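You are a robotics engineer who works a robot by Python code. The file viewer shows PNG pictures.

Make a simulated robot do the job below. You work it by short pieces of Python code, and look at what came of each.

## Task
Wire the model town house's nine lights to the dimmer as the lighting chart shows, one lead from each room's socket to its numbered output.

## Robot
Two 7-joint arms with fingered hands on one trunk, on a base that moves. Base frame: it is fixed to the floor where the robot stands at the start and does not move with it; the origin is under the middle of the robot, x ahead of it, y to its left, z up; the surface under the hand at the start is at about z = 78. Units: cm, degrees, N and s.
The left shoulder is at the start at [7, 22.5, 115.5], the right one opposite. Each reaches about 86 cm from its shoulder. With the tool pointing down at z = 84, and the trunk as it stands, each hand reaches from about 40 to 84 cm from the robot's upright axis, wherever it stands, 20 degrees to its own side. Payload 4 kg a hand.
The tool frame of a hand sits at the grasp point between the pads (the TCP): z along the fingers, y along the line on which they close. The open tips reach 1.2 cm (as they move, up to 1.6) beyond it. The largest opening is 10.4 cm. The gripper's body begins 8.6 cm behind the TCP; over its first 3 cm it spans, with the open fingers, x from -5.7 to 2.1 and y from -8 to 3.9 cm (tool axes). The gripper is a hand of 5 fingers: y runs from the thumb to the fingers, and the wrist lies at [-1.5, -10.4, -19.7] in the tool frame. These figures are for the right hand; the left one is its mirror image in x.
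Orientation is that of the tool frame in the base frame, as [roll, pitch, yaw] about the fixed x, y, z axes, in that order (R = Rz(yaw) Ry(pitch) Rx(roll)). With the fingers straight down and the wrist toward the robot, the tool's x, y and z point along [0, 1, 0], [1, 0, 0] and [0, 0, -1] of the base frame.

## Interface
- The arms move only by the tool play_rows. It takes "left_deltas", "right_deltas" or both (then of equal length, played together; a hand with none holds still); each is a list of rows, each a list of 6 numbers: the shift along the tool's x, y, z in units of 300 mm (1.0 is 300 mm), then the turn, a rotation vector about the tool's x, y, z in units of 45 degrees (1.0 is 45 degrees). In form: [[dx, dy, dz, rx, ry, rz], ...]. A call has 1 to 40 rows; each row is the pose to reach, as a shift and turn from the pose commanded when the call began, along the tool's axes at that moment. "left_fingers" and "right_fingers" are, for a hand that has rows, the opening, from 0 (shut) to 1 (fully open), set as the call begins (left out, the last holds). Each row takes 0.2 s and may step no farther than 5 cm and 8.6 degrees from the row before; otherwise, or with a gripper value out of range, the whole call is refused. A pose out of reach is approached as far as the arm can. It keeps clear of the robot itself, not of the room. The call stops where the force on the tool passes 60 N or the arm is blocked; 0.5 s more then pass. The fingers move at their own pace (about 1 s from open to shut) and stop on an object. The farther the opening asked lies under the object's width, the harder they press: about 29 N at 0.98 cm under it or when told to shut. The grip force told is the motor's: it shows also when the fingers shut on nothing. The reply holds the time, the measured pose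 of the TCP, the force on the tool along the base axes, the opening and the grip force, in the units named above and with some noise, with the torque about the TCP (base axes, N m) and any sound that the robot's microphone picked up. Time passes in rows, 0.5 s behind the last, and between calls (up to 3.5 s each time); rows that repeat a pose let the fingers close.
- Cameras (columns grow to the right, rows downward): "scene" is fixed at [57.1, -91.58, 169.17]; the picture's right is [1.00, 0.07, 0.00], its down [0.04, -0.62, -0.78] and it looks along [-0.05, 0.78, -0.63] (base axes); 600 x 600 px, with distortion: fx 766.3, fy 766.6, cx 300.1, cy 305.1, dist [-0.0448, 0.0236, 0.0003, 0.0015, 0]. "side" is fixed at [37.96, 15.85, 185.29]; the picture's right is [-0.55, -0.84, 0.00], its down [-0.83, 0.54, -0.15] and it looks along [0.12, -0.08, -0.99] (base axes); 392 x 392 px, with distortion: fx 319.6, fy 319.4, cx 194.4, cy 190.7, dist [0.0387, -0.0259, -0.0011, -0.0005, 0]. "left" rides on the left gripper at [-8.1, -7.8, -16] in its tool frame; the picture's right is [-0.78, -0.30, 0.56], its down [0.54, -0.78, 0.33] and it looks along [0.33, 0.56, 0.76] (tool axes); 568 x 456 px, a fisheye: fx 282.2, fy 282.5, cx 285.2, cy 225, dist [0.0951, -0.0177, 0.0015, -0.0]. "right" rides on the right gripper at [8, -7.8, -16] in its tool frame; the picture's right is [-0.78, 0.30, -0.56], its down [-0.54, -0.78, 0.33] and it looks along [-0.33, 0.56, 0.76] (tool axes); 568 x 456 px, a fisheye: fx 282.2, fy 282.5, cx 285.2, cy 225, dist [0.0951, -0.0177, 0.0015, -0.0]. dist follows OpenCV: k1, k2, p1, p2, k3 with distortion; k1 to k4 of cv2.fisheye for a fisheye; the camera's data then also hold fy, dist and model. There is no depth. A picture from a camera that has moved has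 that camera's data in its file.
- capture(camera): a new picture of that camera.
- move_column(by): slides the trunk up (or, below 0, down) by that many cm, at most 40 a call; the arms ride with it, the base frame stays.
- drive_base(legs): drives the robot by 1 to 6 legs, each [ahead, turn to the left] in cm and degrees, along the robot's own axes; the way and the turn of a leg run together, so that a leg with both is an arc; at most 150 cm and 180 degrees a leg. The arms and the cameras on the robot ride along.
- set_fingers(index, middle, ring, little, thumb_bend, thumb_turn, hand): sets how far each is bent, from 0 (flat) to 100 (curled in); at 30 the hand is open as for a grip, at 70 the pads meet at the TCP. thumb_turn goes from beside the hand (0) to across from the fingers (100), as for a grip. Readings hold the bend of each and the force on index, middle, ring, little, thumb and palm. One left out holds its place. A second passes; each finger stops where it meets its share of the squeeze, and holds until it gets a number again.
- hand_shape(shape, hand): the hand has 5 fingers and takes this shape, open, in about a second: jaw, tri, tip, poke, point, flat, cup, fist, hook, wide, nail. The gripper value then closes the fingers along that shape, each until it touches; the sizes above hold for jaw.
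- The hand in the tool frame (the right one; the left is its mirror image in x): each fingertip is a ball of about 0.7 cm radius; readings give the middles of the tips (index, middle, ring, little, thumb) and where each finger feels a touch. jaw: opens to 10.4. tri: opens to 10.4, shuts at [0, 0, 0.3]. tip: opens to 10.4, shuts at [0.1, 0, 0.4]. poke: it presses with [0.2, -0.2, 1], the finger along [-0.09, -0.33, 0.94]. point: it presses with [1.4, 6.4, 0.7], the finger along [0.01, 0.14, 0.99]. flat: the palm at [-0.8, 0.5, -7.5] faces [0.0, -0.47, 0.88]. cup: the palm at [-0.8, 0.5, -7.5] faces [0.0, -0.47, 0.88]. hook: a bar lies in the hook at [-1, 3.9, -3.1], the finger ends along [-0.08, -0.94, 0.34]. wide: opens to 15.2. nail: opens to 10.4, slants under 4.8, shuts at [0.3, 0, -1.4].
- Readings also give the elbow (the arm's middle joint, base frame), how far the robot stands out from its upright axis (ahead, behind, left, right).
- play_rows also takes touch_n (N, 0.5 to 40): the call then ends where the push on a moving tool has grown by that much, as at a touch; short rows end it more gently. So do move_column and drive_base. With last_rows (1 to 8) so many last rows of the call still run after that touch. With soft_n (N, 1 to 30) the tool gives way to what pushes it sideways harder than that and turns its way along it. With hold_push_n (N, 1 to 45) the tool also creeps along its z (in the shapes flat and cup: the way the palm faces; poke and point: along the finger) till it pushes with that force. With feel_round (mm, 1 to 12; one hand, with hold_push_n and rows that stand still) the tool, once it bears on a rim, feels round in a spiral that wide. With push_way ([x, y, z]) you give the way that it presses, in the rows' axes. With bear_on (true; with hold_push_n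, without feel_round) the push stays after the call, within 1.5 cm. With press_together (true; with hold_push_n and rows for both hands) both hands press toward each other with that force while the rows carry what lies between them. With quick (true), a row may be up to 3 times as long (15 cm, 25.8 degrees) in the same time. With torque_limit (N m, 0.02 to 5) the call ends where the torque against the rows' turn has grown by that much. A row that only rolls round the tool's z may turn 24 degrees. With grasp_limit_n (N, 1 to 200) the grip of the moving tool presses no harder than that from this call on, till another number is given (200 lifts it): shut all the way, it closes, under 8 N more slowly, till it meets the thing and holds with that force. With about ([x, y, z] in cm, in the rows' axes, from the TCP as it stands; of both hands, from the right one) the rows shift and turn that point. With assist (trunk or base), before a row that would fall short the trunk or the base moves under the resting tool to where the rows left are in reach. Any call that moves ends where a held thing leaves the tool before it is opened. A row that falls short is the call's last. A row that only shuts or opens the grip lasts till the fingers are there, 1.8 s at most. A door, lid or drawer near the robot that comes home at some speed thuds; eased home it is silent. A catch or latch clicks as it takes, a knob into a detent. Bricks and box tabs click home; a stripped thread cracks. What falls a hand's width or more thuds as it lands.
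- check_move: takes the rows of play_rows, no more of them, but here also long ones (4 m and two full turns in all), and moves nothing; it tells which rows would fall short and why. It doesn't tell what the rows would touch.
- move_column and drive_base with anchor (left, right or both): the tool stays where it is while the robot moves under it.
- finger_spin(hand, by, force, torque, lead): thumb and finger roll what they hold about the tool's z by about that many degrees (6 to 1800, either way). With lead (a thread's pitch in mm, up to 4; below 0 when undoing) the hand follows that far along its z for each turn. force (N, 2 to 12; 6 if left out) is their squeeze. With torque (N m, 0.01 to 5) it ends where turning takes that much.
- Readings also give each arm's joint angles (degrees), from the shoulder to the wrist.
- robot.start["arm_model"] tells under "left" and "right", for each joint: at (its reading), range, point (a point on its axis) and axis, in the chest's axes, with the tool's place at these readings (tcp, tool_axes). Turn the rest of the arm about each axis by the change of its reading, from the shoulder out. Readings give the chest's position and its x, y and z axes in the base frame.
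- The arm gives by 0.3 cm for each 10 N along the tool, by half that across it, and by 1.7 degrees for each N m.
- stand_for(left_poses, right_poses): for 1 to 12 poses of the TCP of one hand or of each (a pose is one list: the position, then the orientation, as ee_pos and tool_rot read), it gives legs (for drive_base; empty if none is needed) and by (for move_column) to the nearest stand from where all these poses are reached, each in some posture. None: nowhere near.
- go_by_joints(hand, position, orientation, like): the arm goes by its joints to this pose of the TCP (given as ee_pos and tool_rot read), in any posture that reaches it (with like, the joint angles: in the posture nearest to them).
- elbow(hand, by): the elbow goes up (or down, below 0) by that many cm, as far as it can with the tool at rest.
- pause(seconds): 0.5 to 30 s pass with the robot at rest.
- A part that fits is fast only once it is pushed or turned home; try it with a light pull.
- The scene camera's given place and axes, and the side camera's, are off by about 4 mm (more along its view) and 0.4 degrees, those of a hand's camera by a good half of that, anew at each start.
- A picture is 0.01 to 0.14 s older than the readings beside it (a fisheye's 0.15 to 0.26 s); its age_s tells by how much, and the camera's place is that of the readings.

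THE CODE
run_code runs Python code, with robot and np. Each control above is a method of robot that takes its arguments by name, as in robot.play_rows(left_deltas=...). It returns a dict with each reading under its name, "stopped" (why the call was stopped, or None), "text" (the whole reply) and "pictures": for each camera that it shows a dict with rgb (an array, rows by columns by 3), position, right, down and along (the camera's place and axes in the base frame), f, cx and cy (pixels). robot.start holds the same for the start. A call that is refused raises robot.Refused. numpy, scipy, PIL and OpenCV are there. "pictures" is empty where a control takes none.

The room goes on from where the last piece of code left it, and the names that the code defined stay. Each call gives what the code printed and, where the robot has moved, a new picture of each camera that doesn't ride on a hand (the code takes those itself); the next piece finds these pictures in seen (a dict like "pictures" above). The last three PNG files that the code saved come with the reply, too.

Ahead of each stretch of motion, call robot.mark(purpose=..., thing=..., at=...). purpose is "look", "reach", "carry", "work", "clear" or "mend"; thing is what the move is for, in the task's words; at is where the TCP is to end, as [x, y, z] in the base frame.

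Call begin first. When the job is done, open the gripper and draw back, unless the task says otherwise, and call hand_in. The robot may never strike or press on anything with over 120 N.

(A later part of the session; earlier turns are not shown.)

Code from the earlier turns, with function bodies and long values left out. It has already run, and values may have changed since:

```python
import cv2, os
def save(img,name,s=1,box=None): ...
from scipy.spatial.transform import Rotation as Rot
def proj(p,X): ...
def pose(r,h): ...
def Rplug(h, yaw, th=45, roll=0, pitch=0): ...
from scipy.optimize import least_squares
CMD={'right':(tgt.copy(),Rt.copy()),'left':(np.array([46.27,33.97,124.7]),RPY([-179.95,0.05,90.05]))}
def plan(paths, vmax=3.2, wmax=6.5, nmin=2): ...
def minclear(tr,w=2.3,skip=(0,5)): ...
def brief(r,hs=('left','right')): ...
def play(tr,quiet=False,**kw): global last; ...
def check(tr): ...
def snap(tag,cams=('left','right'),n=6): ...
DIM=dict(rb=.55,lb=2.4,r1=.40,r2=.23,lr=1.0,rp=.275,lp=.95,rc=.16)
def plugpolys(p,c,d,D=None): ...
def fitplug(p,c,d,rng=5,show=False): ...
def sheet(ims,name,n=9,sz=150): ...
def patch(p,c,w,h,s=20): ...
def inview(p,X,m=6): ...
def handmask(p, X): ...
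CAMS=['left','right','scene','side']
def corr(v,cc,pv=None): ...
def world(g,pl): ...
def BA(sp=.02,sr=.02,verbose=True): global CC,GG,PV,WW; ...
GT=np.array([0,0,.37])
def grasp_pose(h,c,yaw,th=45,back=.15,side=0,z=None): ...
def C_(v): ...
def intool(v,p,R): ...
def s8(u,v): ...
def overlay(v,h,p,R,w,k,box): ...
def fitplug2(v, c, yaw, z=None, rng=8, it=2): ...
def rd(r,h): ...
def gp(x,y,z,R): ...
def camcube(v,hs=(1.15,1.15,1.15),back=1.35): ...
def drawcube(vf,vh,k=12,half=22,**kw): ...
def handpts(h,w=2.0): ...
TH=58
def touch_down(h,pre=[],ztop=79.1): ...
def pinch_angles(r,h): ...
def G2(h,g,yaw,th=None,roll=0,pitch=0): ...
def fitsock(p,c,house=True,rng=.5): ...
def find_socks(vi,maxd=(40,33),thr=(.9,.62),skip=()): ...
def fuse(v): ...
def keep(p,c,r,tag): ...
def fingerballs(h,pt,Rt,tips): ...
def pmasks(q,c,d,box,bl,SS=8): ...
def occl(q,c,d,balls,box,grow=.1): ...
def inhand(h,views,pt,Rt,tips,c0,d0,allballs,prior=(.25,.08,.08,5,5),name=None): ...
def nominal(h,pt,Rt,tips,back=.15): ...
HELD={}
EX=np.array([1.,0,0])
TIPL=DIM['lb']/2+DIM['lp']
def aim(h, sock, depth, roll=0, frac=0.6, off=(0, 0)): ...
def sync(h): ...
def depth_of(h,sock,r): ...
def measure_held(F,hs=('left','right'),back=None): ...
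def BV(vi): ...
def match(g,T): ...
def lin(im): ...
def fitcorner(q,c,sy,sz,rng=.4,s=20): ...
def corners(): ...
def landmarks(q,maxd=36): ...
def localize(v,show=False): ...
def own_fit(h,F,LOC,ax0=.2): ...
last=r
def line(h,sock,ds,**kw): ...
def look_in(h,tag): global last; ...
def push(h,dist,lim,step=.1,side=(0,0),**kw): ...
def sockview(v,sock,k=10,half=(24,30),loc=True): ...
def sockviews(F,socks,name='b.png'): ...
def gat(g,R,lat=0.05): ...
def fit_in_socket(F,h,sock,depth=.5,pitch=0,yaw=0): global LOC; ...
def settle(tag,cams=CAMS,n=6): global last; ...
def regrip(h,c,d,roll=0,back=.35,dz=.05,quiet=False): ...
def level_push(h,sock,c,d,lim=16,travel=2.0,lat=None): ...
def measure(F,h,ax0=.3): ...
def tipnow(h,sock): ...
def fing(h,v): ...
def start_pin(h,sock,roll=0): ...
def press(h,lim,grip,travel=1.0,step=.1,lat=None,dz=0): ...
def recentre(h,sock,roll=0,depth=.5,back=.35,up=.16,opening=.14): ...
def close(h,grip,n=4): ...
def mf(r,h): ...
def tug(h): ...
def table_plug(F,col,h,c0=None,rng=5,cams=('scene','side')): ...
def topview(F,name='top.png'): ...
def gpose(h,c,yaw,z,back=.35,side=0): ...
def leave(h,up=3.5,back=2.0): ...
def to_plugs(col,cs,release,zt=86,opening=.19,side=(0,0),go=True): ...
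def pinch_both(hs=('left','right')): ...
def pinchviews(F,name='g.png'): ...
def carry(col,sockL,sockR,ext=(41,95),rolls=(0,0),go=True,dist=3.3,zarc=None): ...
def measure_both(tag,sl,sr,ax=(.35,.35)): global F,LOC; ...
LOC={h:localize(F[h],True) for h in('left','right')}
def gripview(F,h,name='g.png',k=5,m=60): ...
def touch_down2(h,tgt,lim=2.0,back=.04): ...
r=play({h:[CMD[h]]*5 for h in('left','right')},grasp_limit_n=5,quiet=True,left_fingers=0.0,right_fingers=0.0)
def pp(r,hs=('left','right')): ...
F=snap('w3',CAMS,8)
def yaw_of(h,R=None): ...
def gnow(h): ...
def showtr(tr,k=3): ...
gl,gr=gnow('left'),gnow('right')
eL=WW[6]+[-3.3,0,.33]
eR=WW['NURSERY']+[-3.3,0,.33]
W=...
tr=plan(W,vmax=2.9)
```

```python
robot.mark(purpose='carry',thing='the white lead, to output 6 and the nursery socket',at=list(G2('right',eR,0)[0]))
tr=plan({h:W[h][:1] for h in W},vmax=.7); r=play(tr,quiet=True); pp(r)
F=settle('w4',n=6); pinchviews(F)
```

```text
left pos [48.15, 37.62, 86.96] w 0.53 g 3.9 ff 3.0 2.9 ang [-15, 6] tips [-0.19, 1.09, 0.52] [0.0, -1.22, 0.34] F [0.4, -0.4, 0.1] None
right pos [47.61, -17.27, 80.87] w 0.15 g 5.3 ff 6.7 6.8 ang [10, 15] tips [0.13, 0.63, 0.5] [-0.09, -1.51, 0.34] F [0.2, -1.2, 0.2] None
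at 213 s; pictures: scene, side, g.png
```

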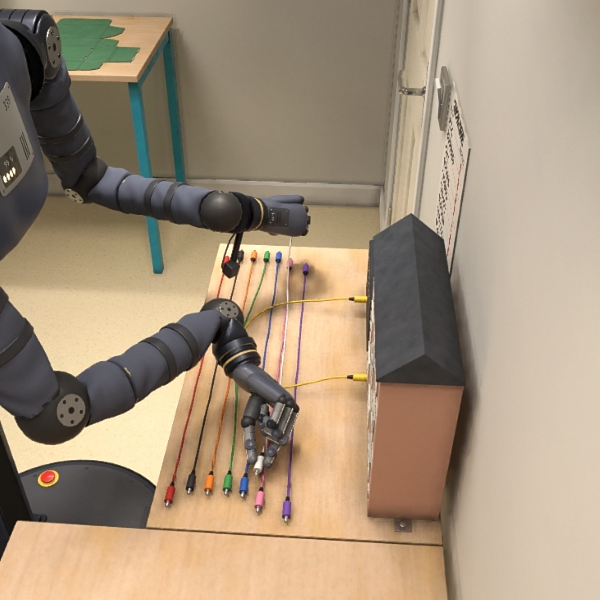

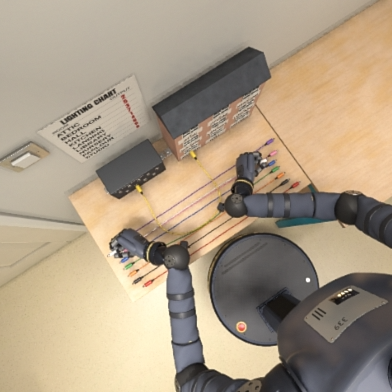

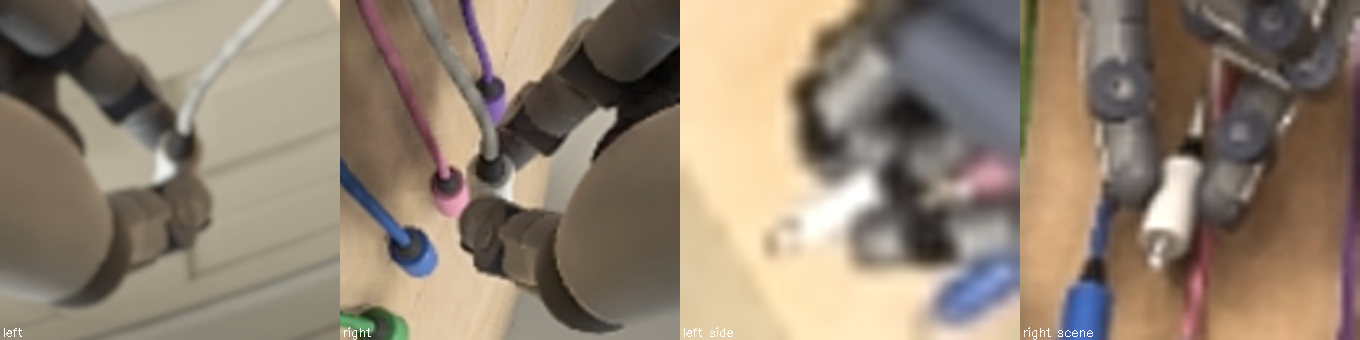

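```python
F0=F; r=robot.pause(seconds=1.0); last=r; pp(r); F=snap('w5',('left','right'),8)
def shift(a,b,box):
    A=cv2.cvtColor(a[box[1]:box[3],box[0]:box[2]],cv2.COLOR_RGB2GRAY).astype(np.float32); B=cv2.cvtColor(b[box[1]:box[3],box[0]:box[2]],cv2.COLOR_RGB2GRAY).astype(np.float32)
    M=np.eye(2,3,dtype=np.float32); cc,M=cv2.findTransformECC(A,B,M,cv2.MOTION_TRANSLATION); return M[:,2].round(2),round(cc,3)
print(shift(F0['right']['rgb'],F['right']['rgb'],(260,270,280,290)))
save(np.hstack([F0['right']['rgb'][250:320,240:310],F['right']['rgb'][250:320,240:310]]),'g.png',7)
```

```text
left pos [48.17, 37.59, 86.94] w 0.53 g 3.1 ff 2.9 2.9 ang [-12, 8] tips [-0.19, 1.09, 0.52] [0.0, -1.22, 0.34] F [-0.09, -0.06, -0.34] None
right pos [47.63, -17.27, 80.85] w 0.15 g 5.4 ff 6.7 6.8 ang [10, 13] tips [0.13, 0.63, 0.5] [-0.09, -1.51, 0.34] F [-0.22, -0.13, -0.09] None
(array([0.03, 0.04], dtype=float32), 0.999)
at 214 s; pictures: scene, side, g.png
```

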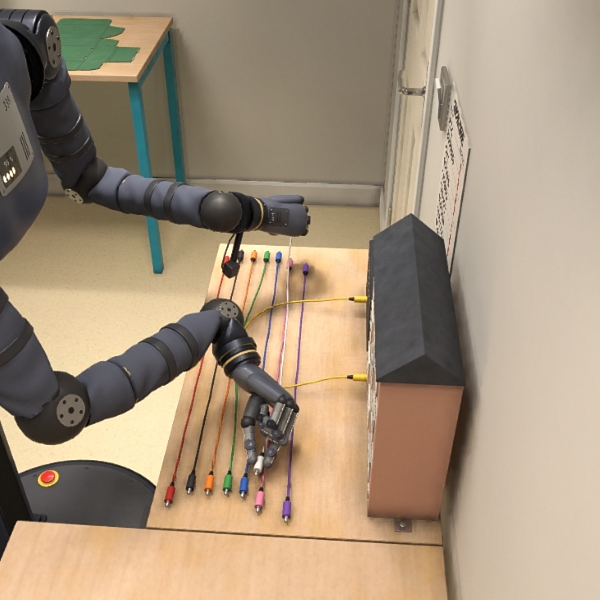

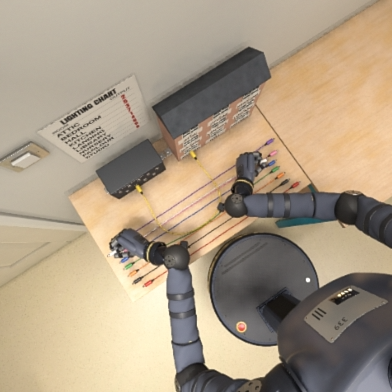

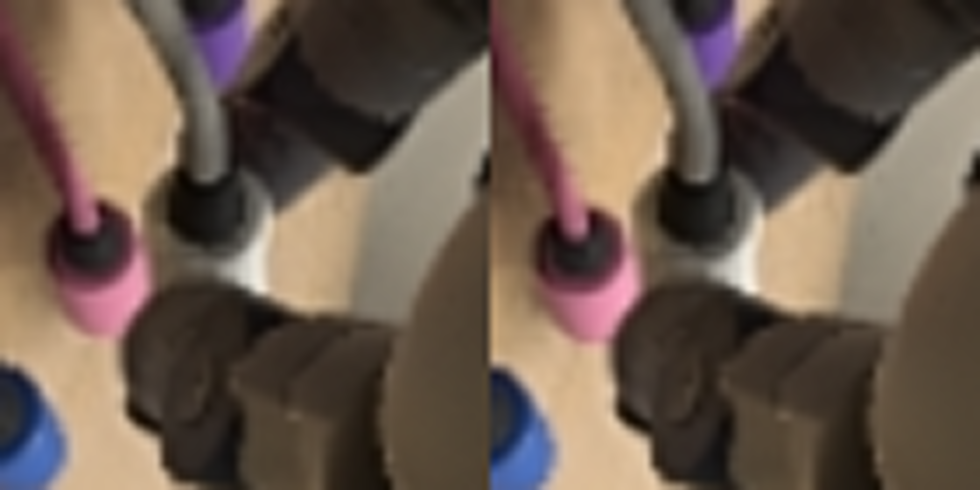

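```python
tr=plan({h:W[h][1:3] for h in W},vmax=2.0,wmax=5); print(len(tr['left']),check(tr)); r=play(tr); pp(r)
F=settle('w6',n=4); pinchviews(F); save(np.hstack([F['left']['rgb'],F['right']['rgb']]),'h.png')
```

```text
11 every row is in reach
t 217.0 stopped: None
  left [39.65 36.   95.34] err [-0.22 -0.21  0.14] [-0.2 -0.2  0.2] F [-0.1, -0.3, 0.0] T [-0.01, -0.01, -0.01] w 0.53 g 2.8 ff 2.8 2.8 tips [-0.19, 1.09, 0.52] [0.0, -1.22, 0.34] q [-23  44 -15 139 -28 -71   2]
  right [ 39.84 -14.4   95.4 ] err [-0.03 -0.19  0.2 ] [-0.1 -0.  -0. ] F [-0.6, -0.3, -0.4] T [0.02, -0.02, 0.03] w 0.15 g 4.9 ff 6.7 6.8 tips [0.13, 0.63, 0.5] [-0.09, -1.51, 0.34] q [   6   16  -58  127  -52 -100   -3]
  > left joints allow a turn about the tool's z of: [210.0, -140.0]
  > right joints allow a turn about the tool's z of: [90.0, -60.0]
left pos [39.65, 36.0, 95.34] w 0.53 g 2.8 ff 2.8 2.8 ang [-7, 10] tips [-0.19, 1.09, 0.52] [0.0, -1.22, 0.34] F [-0.1, -0.3, 0.0] None
right pos [39.84, -14.4, 95.4] w 0.15 g 4.9 ff 6.7 6.8 ang [-1, 10] tips [0.13, 0.63, 0.5] [-0.09, -1.51, 0.34] F [-0.6, -0.3, -0.4] None
at 218 s; pictures: scene, side, g.png, h.png
```

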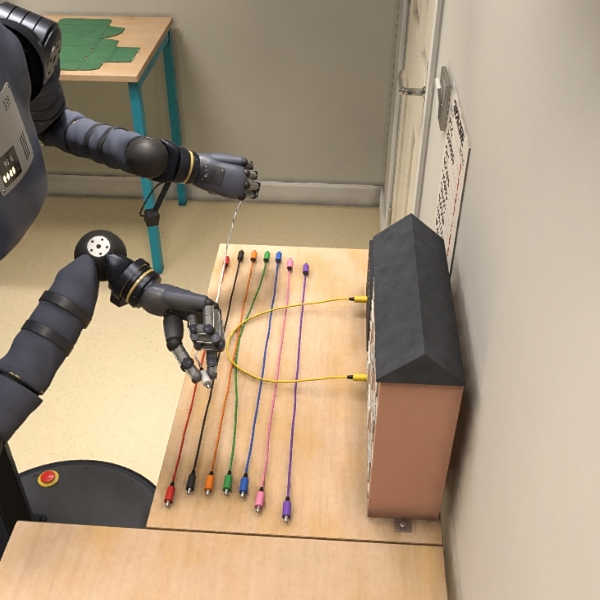

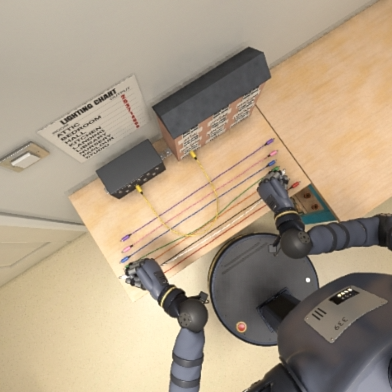

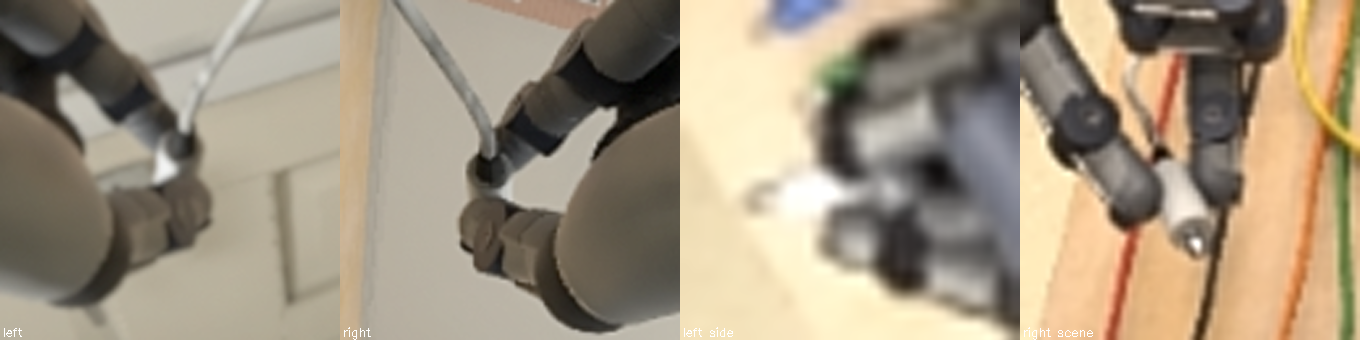

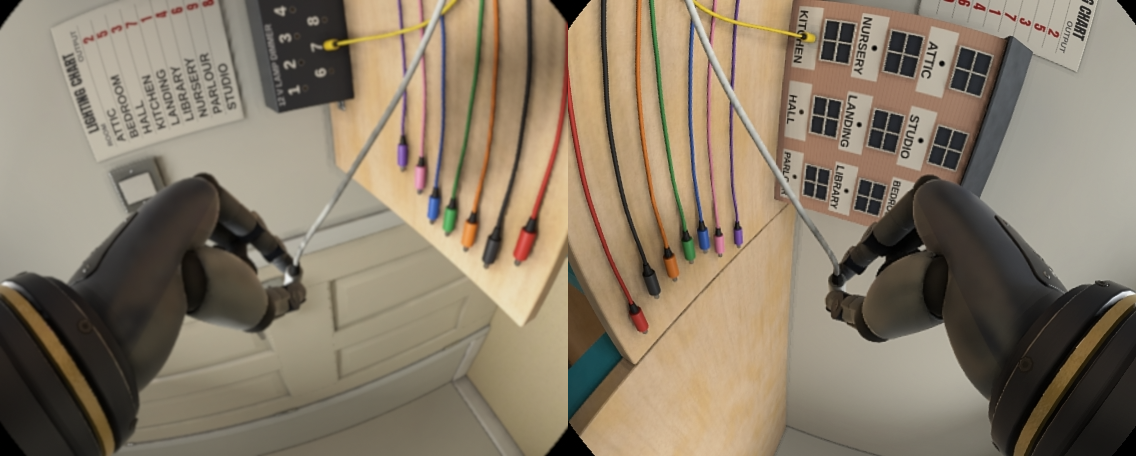

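```python
print(handpts('left',.7).round(2))
```

```text
[[ -0.05   0.97   0.42   0.68]
 [ -0.2    2.08  -1.1    0.72]
 [ -0.4    3.08  -3.2    0.8 ]
 [ -0.7    3.04  -5.5    0.82]
 [ -1.     2.9   -8.     0.9 ]
 [ -0.    -1.1    0.3    0.75]
 [ -0.    -2.13  -1.8    0.85]
 [ -0.1   -3.34  -5.     1.05]
 [ -0.2   -3.2   -7.5    1.55]
 [  1.1    3.2   -2.9    0.8 ]
 [  2.8    2.4   -3.4    0.8 ]
 [  4.3    1.4   -4.4    0.8 ]
 [  4.    -0.6   -4.4    0.72]
 [  2.6   -0.1   -3.7    0.72]
 [  1.     0.3   -3.1    0.72]
 [  4.7    2.    -8.4    1.  ]
 [  2.8    2.85  -8.4    1.  ]
 [  0.9    3.1   -8.3    1.  ]
 [ -0.6    0.8   -9.5    1.3 ]
 [  4.2    0.   -10.     1.4 ]
 [ -0.1   -1.5  -11.     1.6 ]
 [  3.6   -2.3  -11.5    1.6 ]
 [  1.5   -4.8  -12.3    3.7 ]
 [  1.5   -7.5  -15.8    3.9 ]
 [  1.5  -10.4  -19.7    5.  ]
 [ -8.4   -8.6  -17.05   1.6 ]
 [ -4.5   -8.   -16.5    1.  ]]
at 218 s; pictures: none, as the robot has not moved
```

```python
def plugballs(s):
    c=WW[s]; out=[np.r_[c+[-x,0,0],.57] for x in np.linspace(.3,2.1,7)]+[np.r_[c+[-x,0,0],.33] for x in(2.7,3.0,3.3)]
    hgt=c[2]-78.3; p=c+[-3.4,0,0]; a=0
    for i in range(30):
        s_=(i+.5)*.4; a=min(np.radians(75 if hgt>8 else (42 if hgt>5 else 22)),s_/ (4.5 if hgt>8 else (6 if hgt>5 else 11)))
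        p=p+.4*np.array([-np.cos(a),0,-np.sin(a)]); p[2]=max(p[2],78.3); out.append(np.r_[p,.2])
    return np.array(out)
def handballs(h,p,R,w):
    k=w/2; return fingerballs(h,p,R,[[.05*(1 if h=='right' else -1),.62+k,.42],0,0,0,[0,-.75-k,.3]])
def plugclear(h,sock,used,roll=0,w=.9,gx=-1.55,dist=(0,1,2,3,4)):
    best=(9,None,None,None)
    for dd in dist:
        p,R=G2(h,WW[sock]+[gx-dd,0,0]+Rplug(h,0,0,roll)[:,2]*-.16,0,roll=roll); P,r=handballs(h,p,R,w)
        for s in used:
            B=plugballs(s); D=np.linalg.norm(P[:,None]-B[None,:,:3],axis=2)-r[:,None]-B[None,:,3]
            i,j=np.unravel_index(D.argmin(),D.shape)
            if D[i,j]<best[0]: best=(round(float(D[i,j]),2),s,'body' if j<10 else 'cable',int(i))
    return best
order=[(7,'KITCHEN'),(6,'NURSERY'),(9,'PARLOUR'),(8,'STUDIO'),(3,'HALL'),(1,'LANDING'),(4,'LIBRARY'),(2,'ATTIC'),(5,'BEDROOM')]
u=set(order[0])
for a,b in order[1:]:
    for h,s in(('left',a),('right',b)):
        print(s,[(ro,plugclear(h,s,u,ro),plugclear(h,s,u,ro,w=1.5)[0]) for ro in(-12,0,12)])
    u|={a,b}
```

```text
6 [(-12, (0.73, 7, 'body', 31), 0.55), (0, (0.38, 7, 'body', 33), 0.19), (12, (-0.11, 7, 'body', 33), -0.29)]
NURSERY [(-12, (7.12, 'KITCHEN', 'body', 5), 7.11), (0, (7.32, 'KITCHEN', 'body', 0), 7.36), (12, (7.09, 'KITCHEN', 'body', 0), 7.08)]
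9 [(-12, (2.55, 7, 'cable', 7), 2.45), (0, (3.4, 7, 'cable', 55), 3.27), (12, (3.98, 7, 'body', 6), 3.77)]
PARLOUR [(-12, (9, None, None, None), 9), (0, (9, None, None, None), 9), (12, (9, None, None, None), 9)]
8 [(-12, (0.11, 7, 'body', 6), -0.1), (0, (0.38, 9, 'body', 33), 0.19), (12, (-0.11, 9, 'body', 33), -0.29)]
STUDIO [(-12, (9, None, None, None), 9), (0, (9, None, None, None), 9), (12, (9, None, None, None), 9)]
3 [(-12, (2.67, 7, 'body', 5), 2.59), (0, (2.91, 8, 'body', 0), 2.87), (12, (2.69, 8, 'body', 0), 2.59)]
HALL [(-12, (-0.97, 'STUDIO', 'cable', 91), -0.97), (0, (-1.38, 'STUDIO', 'cable', 19), -1.38), (12, (-0.83, 'STUDIO', 'cable', 21), -0.83)]
1 [(-12, (3.13, 6, 'body', 0), 3.16), (0, (2.91, 6, 'body', 0), 2.87), (12, (2.61, 3, 'cable', 2), 2.46)]
LANDING [(-12, (-0.98, 'STUDIO', 'cable', 88), -0.98), (0, (-0.81, 'STUDIO', 'cable', 75), -0.81), (12, (-0.23, 'STUDIO', 'cable', 12), -0.23)]
4 [(-12, (0.11, 3, 'body', 6), -0.1), (0, (0.54, 3, 'body', 49), 0.3), (12, (0.86, 3, 'body', 48), 0.64)]
LIBRARY [(-12, (6.3, 'STUDIO', 'cable', 2), 6.15), (0, (5.71, 'STUDIO', 'cable', 81), 5.71), (12, (4.52, 'STUDIO', 'cable', 16), 4.52)]
2 [(-12, (0.11, 1, 'body', 6), -0.1), (0, (0.38, 3, 'body', 33), 0.19), (12, (-0.11, 3, 'body', 33), -0.29)]
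ATTIC [(-12, (5.41, 'STUDIO', 'cable', 7), 5.29), (0, (6.19, 'STUDIO', 'cable', 7), 6.09), (12, (6.96, 'STUDIO', 'body', 52), 6.76)]
5 [(-12, (0.11, 4, 'body', 6), -0.1), (0, (0.54, 4, 'body', 49), 0.3), (12, (0.86, 4, 'body', 48), 0.64)]
BEDROOM [(-12, (6.67, 'STUDIO', 'body', 2), 6.54), (0, (6.1, 'STUDIO', 'body', 2), 5.96), (12, (5.44, 'STUDIO', 'body', 9), 5.44)]
at 218 s; pictures: none, as the robot has not moved
```

```python
ROLL={'left':-8,'right':0}
W2={'left':[G2('left',[44,32,98],40,roll=-2),G2('left',[55.5,26,88],5,roll=-7),G2('left',eL,0,roll=-8)],'right':W['right'][3:]}
tr=plan(W2,vmax=2.6,wmax=6)
for h in tr: tr[h].append(tr[h][-1])
print(len(tr['left']),check(tr),minclear(tr,.7)); r=play(tr); pp(r)
measure_both('w7',6,'NURSERY'); sockviews(F,[6,'NURSERY'])
```

```text
19 every row is in reach {'left': {'dimmer': (3.92, 1, 17), 'table': (2.73, 25, 17)}, 'right': {'house': (3.92, 1, 17)}}
t 222.1 stopped: None
  left [59.29 25.07 81.78] err [-0.16 -0.24  0.15] [0.3 0.1 0.3] F [0.4, -0.3, -0.1] T [0.01, 0.01, -0.01] w 0.67 g 3.0 ff 3.5 3.4 tips [-0.11, 1.02, 0.39] [0.0, -1.22, 0.34] q [ 31  51 -65  77   0  19 -11]
  right [59.61  0.77 90.39] err [0.21 0.14 0.12] [-0.1 -0.2 -0.1] F [-0.4, -0.1, 0.4] T [-0.01, 0.03, 0.01] w 0.15 g 5.0 ff 6.2 6.3 tips [0.13, 0.63, 0.5] [-0.09, -1.51, 0.34] q [ 38  26 -66  95  12 -30 -32]
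  > left joints allow a turn about the tool's z of: [60.0, -130.0]
  > right joints allow a turn about the tool's z of: [50.0, -180.0]
left pos [59.29, 25.07, 81.78] w 0.67 g 3.0 ff 3.5 3.4 ang [13, 7] tips [-0.11, 1.02, 0.39] [0.0, -1.22, 0.34] F [0.4, -0.3, -0.1] None
right pos [59.61, 0.77, 90.39] w 0.15 g 5.0 ff 6.2 6.3 ang [-4, 5] tips [0.13, 0.63, 0.5] [-0.09, -1.51, 0.34] F [-0.4, -0.1, 0.4] None
  localize left [-0.04 -0.01 -0.04  0.03 -0.04 -0.02] 3 pts, median err 0.45 max 0.8
  localize right [ 0.01 -0.03 -0.07 -0.05  0.    0.03] 19 pts, median err 0.21 max 0.8
  inhand left ax,lat,up,yaw,pitch [ 0.27 -0.01  0.02  0.09 -0.02] sd [0.03 0.05 0.03 0.3  0.3 ]
  inhand left ax,lat,up,yaw,pitch [-0.01  0.09 -0.06 -0.45 11.33] sd [0.01 0.01 0.01 0.45 0.55]
   left ax 0.62 c [60.1  25.09 81.38] d [0.981 0.039 0.19 ] tip [62.21 25.17 81.79]
    left tool [59.19 25.15 81.82] cmd [59.45 25.31 81.63] meas [59.3, 25.07, 81.78] tip-socket [-0.85 -0.11  0.68]
  inhand right ax,lat,up,yaw,pitch [ 0.05  0.01  0.    0.   -0.01] sd [0.04 0.04 0.04 0.3  0.3 ]
  inhand right ax,lat,up,yaw,pitch [  0.    -0.05  -0.49   0.44 -15.31] sd [0.01 0.01 0.02 0.41 0.65]
   right ax 0.4 c [60.24  0.26 89.53] d [ 0.967  0.006 -0.256] tip [62.32  0.28 88.98]
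    right tool [59.54  0.73 90.4 ] cmd [59.4   0.63 90.27] meas [59.61, 0.74, 90.37] tip-socket [-0.7  -0.36 -0.76]
at 223 s; pictures: scene, side, a.png, b.png
```

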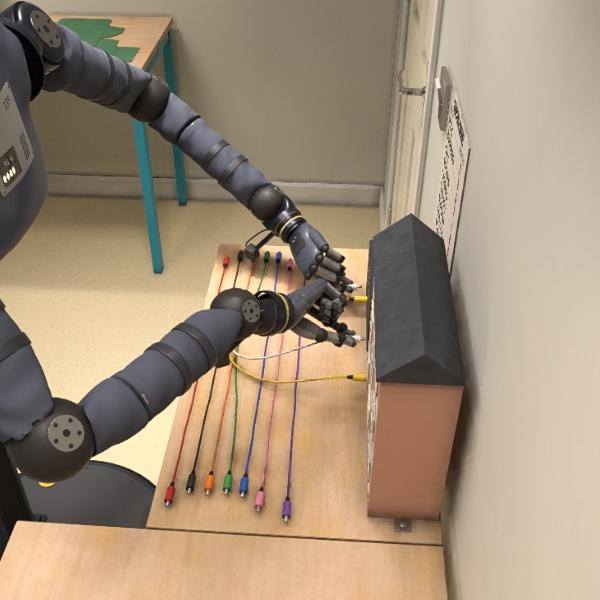

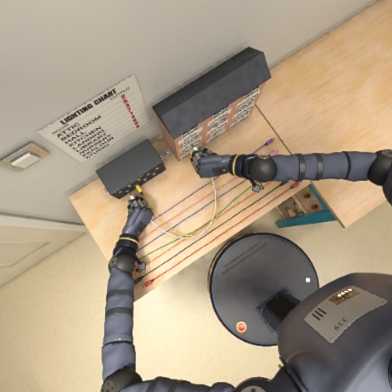

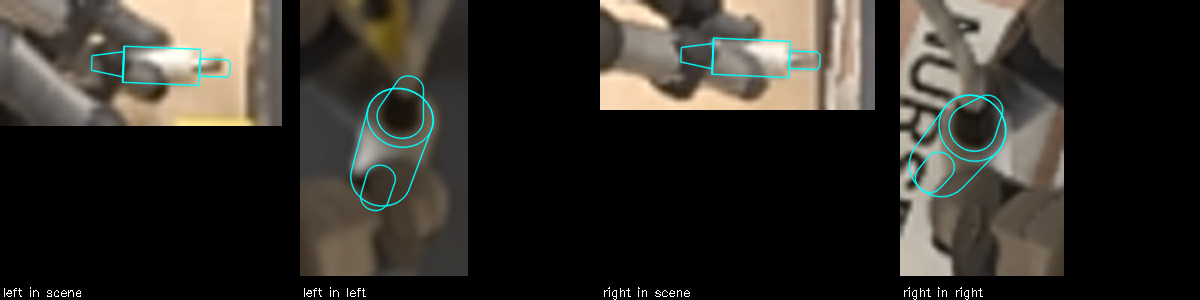

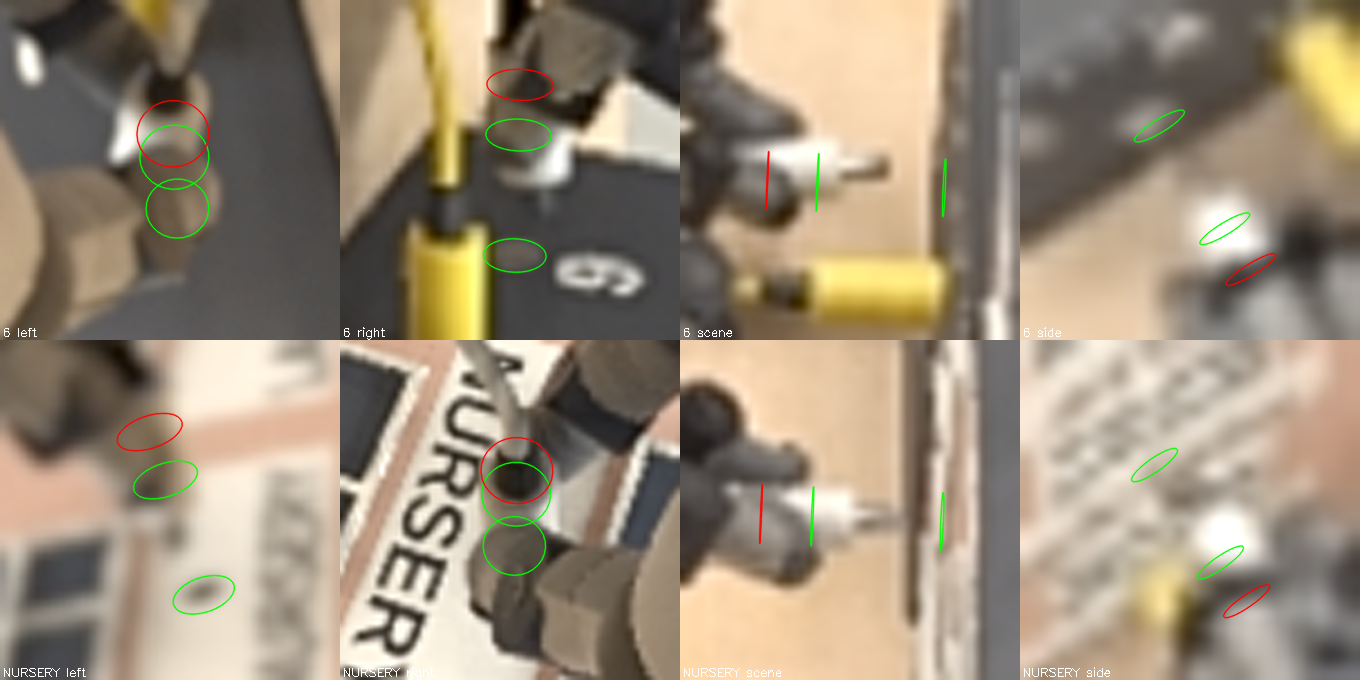

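```python
Hm=measure_held(F,('left','right'),{'left':.6,'right':.4})
def bigviews(F,h,c,d,name='c.png',half=2.6,cams=None,draw=True,size=420):
    o='left' if h=='right' else 'right'; ims=[]
    for cam,q in((h,LOC[h][0]),(o,LOC[o][0]),('scene',C_(F['scene']))):
        uv=proj(q,c+d*.3); m=int(np.linalg.norm(proj(q,c+np.array(q['right'])*half)-proj(q,c))); m=max(m,14); u0,v0=int(uv[0])-m,int(uv[1])-m
        if u0<0 or v0<0: continue
        k=size/(2*m); im=cv2.resize((255*(q['rgb'][v0:v0+2*m,u0:u0+2*m]/255.)**.8).astype(np.uint8),(size,size),interpolation=cv2.INTER_CUBIC)
        if draw:
            for pl in plugpolys(q,c,d)[:3]: cv2.polylines(im,[np.round(cv2.convexHull(((pl-[u0,v0]+.5)*k-.5).astype(np.float32))).astype(np.int32)],True,(0,255,255),1)
        cv2.putText(im,f'{cam} {u0},{v0} x{k:.2f}',(3,size-5),0,.45,(255,0,0)); ims.append(im)
    return np.hstack(ims)
out=[]
for h in('left','right'):
    q,pt,Rt=LOC[h]; out.append(bigviews(F,h,pt+Rt@Hm[h][0],Rt@Hm[h][1]))
save(np.vstack(out),'c.png')
```

```text
left tool [59.19 25.15 81.82] cmd [59.19 25.15 81.82] meas [59.3, 25.07, 81.78]
  inhand left ax,lat,up,yaw,pitch [-0.1   0.12 -0.1   2.79  9.25] sd [0.02 0.01 0.01 0.57 0.37]
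  c [59.99 25.05 81.35] d [ 0.986 -0.021  0.163] tip [62.11 25.   81.7 ]
right tool [59.54  0.73 90.4 ] cmd [59.54  0.73 90.4 ] meas [59.61, 0.74, 90.37]
  inhand right ax,lat,up,yaw,pitch [ -0.03   0.15  -0.35   9.03 -10.8 ] sd [0.03 0.02 0.01 0.53 0.39]
  c [60.2   0.47 89.67] d [ 0.972  0.151 -0.181] tip [62.29  0.79 89.28]
at 223 s; pictures: a.png, c.png
```

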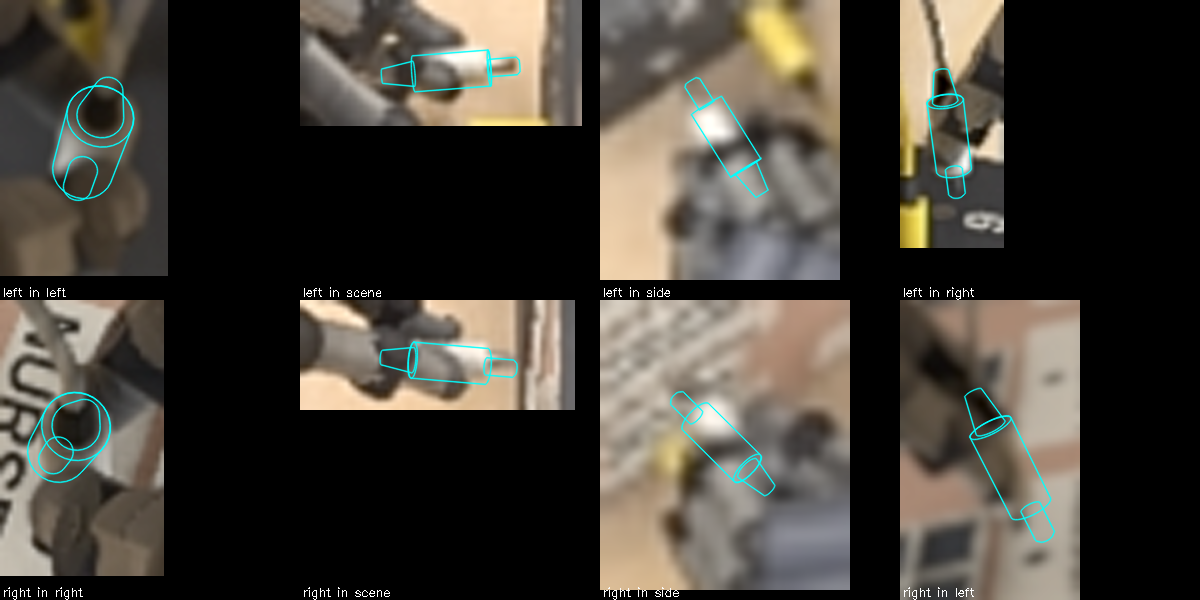

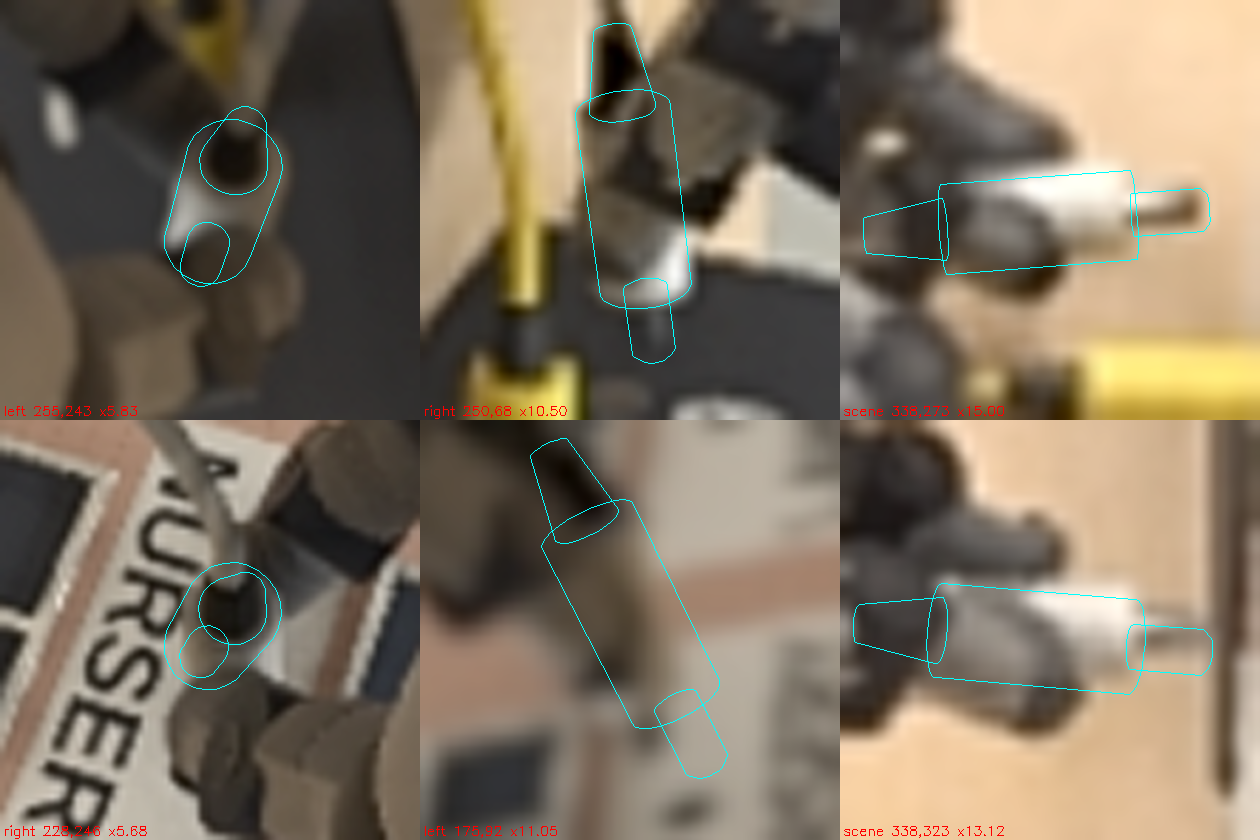

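```python
out=[]
for h in('left','right'):
    q,pt,Rt=LOC[h]; out.append(bigviews(F,h,pt+Rt@Hm[h][0],Rt@Hm[h][1],draw=False))
save(np.vstack(out),'c.png'); print(DIM)
```

```text
{'rb': 0.57, 'lb': 2.4, 'r1': 0.4, 'r2': 0.23, 'lr': 1.0, 'rp': 0.275, 'lp': 0.95, 'rc': 0.16}
at 223 s; pictures: c.png
```

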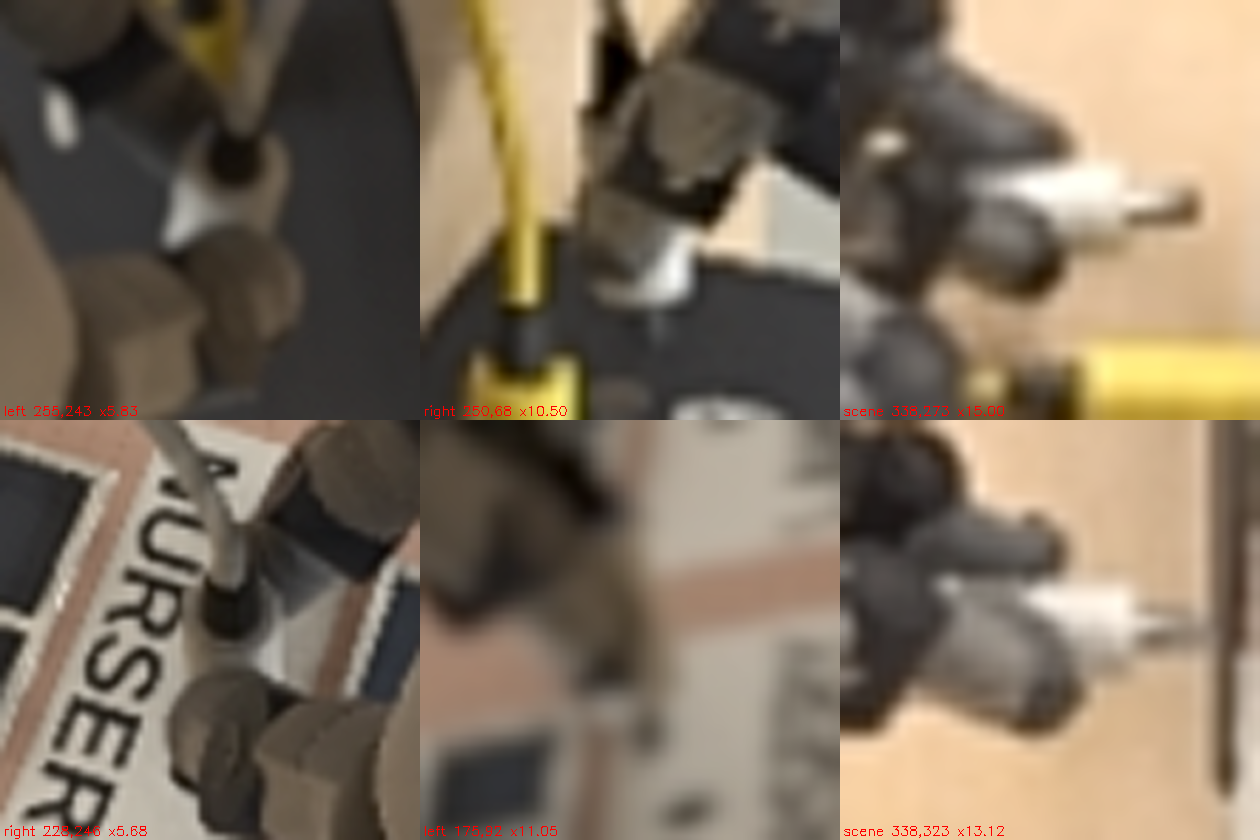

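```python
CROP={}
def bigviews(F,h,c,d,half=2.6,draw=True,size=420,fixed=False):
    o='left' if h=='right' else 'right'; ims=[]
    for cam,q in((h,LOC[h][0]),(o,LOC[o][0]),('scene',C_(F['scene']))):
        if fixed and (h,cam) in CROP: _,u0,v0,k=CROP[h,cam]; m=int(round(size/k/2))
        else:
            uv=proj(q,c+d*.3); m=int(np.linalg.norm(proj(q,c+np.array(q['right'])*half)-proj(q,c))); m=max(m,14); u0,v0=int(uv[0])-m,int(uv[1])-m
        if u0<0 or v0<0 or u0+2*m>q['rgb'].shape[1] or v0+2*m>q['rgb'].shape[0]: ims.append(np.zeros((size,size,3),np.uint8)); continue
        k=size/(2*m); CROP[h,cam]=(q,u0,v0,k); im=cv2.resize((255*(q['rgb'][v0:v0+2*m,u0:u0+2*m]/255.)**.8).astype(np.uint8),(size,size),interpolation=cv2.INTER_CUBIC)
        if draw:
            for pl in plugpolys(q,c,d)[:3]: cv2.polylines(im,[np.round(cv2.convexHull(((pl-[u0,v0]+.5)*k-.5).astype(np.float32))).astype(np.int32)],True,(0,255,255),1)
        cv2.putText(im,f'{h} in {cam}',(3,size-5),0,.45,(255,0,0)); ims.append(im)
    return np.hstack(ims)
for h in('left','right'):
    q,pt,Rt=LOC[h]; bigviews(F,h,pt+Rt@Hm[h][0],Rt@Hm[h][1])
def manual(h,pts,ax0=.4):
    # pts: (camera, axial place on the plug, u, v in the 420 px tile, sigma in tile px)
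    q,pt,Rt=LOC[h]; c0,d0=nominal(h,pt,Rt,F[h]['tips'],ax0); lat=Rt[:,1]; up=np.cross(d0,lat); up*=np.sign(up[2])
    def par(x):
        d=d0+np.radians(x[3])*lat+np.radians(x[4])*up; return c0+x[0]*d0+x[1]*lat+x[2]*up,d/np.linalg.norm(d)
    def f(x):
        c,d=par(x); e=[]
        for cam,s,u,v,sg in pts:
            qq,u0,v0,k=CROP[h,cam]; e+=list((((proj(qq,c+d*s)-[u0,v0]+.5)*k-.5)-[u%420,v%420])/sg)
        return np.r_[e,x/np.array([.4,.06,.15,5,12])]
    s=least_squares(f,np.zeros(5)); c,d=par(s.x); HELD[h]=(Rt.T@(c-pt),Rt.T@d)
    print(h,'x',s.x.round(2),'res',s.fun.round(1),'c',c.round(2),'d',d.round(3)); return c,d
cl,dl=manual('left',[('left',-1.2,234,160,4),('right',2.15,657,352,10),('right',1.2,645,285,7),('right',-2.2,612,28,10),('scene',2.15,1200,203,6),('scene',1.2,1124,207,6)],.55)
cr,dr=manual('right',[('right',-1.2,232,612,4),('right',1.2,236,680,8),('left',2.15,652,748,12),('scene',2.15,1203,626,7),('scene',1.2,1135,622,6)])
print(tipnow('left',6),tipnow('right','NURSERY'))
save(np.vstack([bigviews(F,'left',cl,dl,fixed=True),bigviews(F,'right',cr,dr,fixed=True)]),'c.png')
```

```text
left x [-0.12  0.06 -0.09  0.46  9.4 ] res [-0.1  0.5  0.  -0.7  0.4 -0.9 -0.  -0.2  0.4 -0.1  0.6  0.4 -0.3  0.9 -0.6  0.1  0.8] c [59.92 25.11 81.34] d [0.987 0.019 0.16 ]
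right x [-0.12 -0.03 -0.06  2.81  2.37] res [ 0.2 -0.3  0.6 -0.2 -0.3  1.   0.9 -0.  -0.9  0.9 -0.3 -0.4 -0.4  0.6  0.2] c [60.12  0.29 89.96] d [0.998 0.047 0.044]
[-1.02 -0.13  0.58] [-0.75 -0.24  0.32]
at 223 s; pictures: c.png
```

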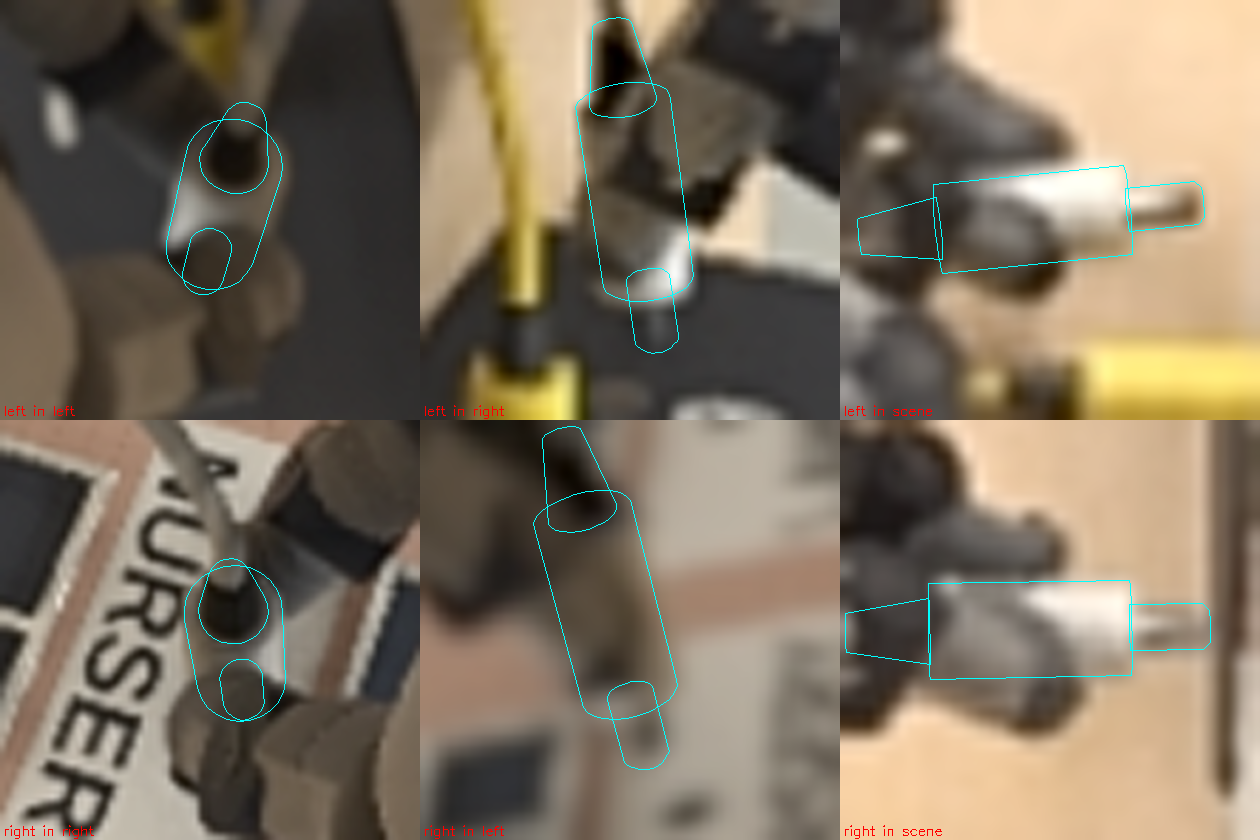

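```python
FRAC=.9
def aim(h,sock,depth,roll=0,frac=None,off=(0,0)):
    frac=FRAC if frac is None else frac
    ct,dt=HELD[h]; s=1 if h=='right' else -1; t=np.radians(TH); dn=np.array([-s*np.cos(t),0,np.sin(t)])
    de=dn+(dt-dn)*frac; de/=np.linalg.norm(de); R=Rplug(h,0,TH,roll); dw=R@de
    R=Rot.from_rotvec(np.cross(dw,EX)).as_matrix()@R
    p=WW[sock]+[depth,off[0],off[1]]-R@(ct+dt*TIPL)
    return p,R
# both hands line up together, half a centimetre short of the faces
tr=plan({'left':[aim('left',6,-.5,roll=-8)],'right':[aim('right','NURSERY',-.5)]},vmax=.5,wmax=4)
for h in tr: tr[h].append(tr[h][-1])
print(len(tr['left']),check(tr),minclear(tr,.7))
robot.mark(purpose='work',thing='the white plugs into output 6 and the nursery socket',at=list(aim('left',6,.95,roll=-8)[0]))
r=play(tr); F=settle('w8',n=8); LOC={h:localize(F[h],True) for h in('left','right')}
for h,s in(('left',6),('right','NURSERY')): print(h,LOC[h][1].round(2),CMD[h][0].round(2),last[h+'_ee_pos'],tipnow(h,s))
def heldnow(h): q,pt,Rt=LOC[h]; return pt+Rt@HELD[h][0],Rt@HELD[h][1]
save(np.vstack([bigviews(F,h,*heldnow(h)) for h in('left','right')]),'c.png')
```

```text
4 every row is in reach {'left': {'dimmer': (3.04, 11, 2), 'table': (3.64, 6, 0)}, 'right': {'house': (3.39, 1, 2)}}
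t 223.8 stopped: None
  left [59.68 25.31 81.65] err [-0.08 -0.02  0.  ] [ 0.2  0.1 -0. ] F [0.7, 0.1, 0.3] T [0.04, 0.0, 0.02] w 0.4 g 3.0 ff 3.3 3.3 tips [-0.11, 1.1, 0.52] [-0.09, -1.05, 0.39] q [ 43  52 -80  75  -3  19   4]
  right [59.57  0.89 90.11] err [-0.25 -0.2  -0.08] [-0.2  0.1 -0.2] F [-0.8, 0.1, 0.2] T [-0.01, -0.02, 0.02] w 0.15 g 4.9 ff 6.1 6.4 tips [0.13, 0.63, 0.5] [-0.09, -1.51, 0.34] q [ 38  25 -65  94  11 -33 -31]
  > left joints allow a turn about the tool's z of: [200.0, -110.0]
  > right joints allow a turn about the tool's z of: [50.0, -180.0]
  localize left [ 0.09  0.12 -0.06 -0.02  0.01 -0.01] 4 pts, median err 0.39 max 0.7
  localize right [-0.01  0.01  0.02 -0.06  0.01  0.04] 19 pts, median err 0.19 max 0.9
left [59.71 25.51 81.61] [59.76 25.33 81.65] [59.7, 25.31, 81.66] [-0.55  0.18 -0.04]
right [59.67  0.9  90.08] [59.82  1.09 90.19] [59.56, 0.89, 90.1] [-0.65 -0.2  -0.12]
at 224 s; pictures: scene, side, c.png
```

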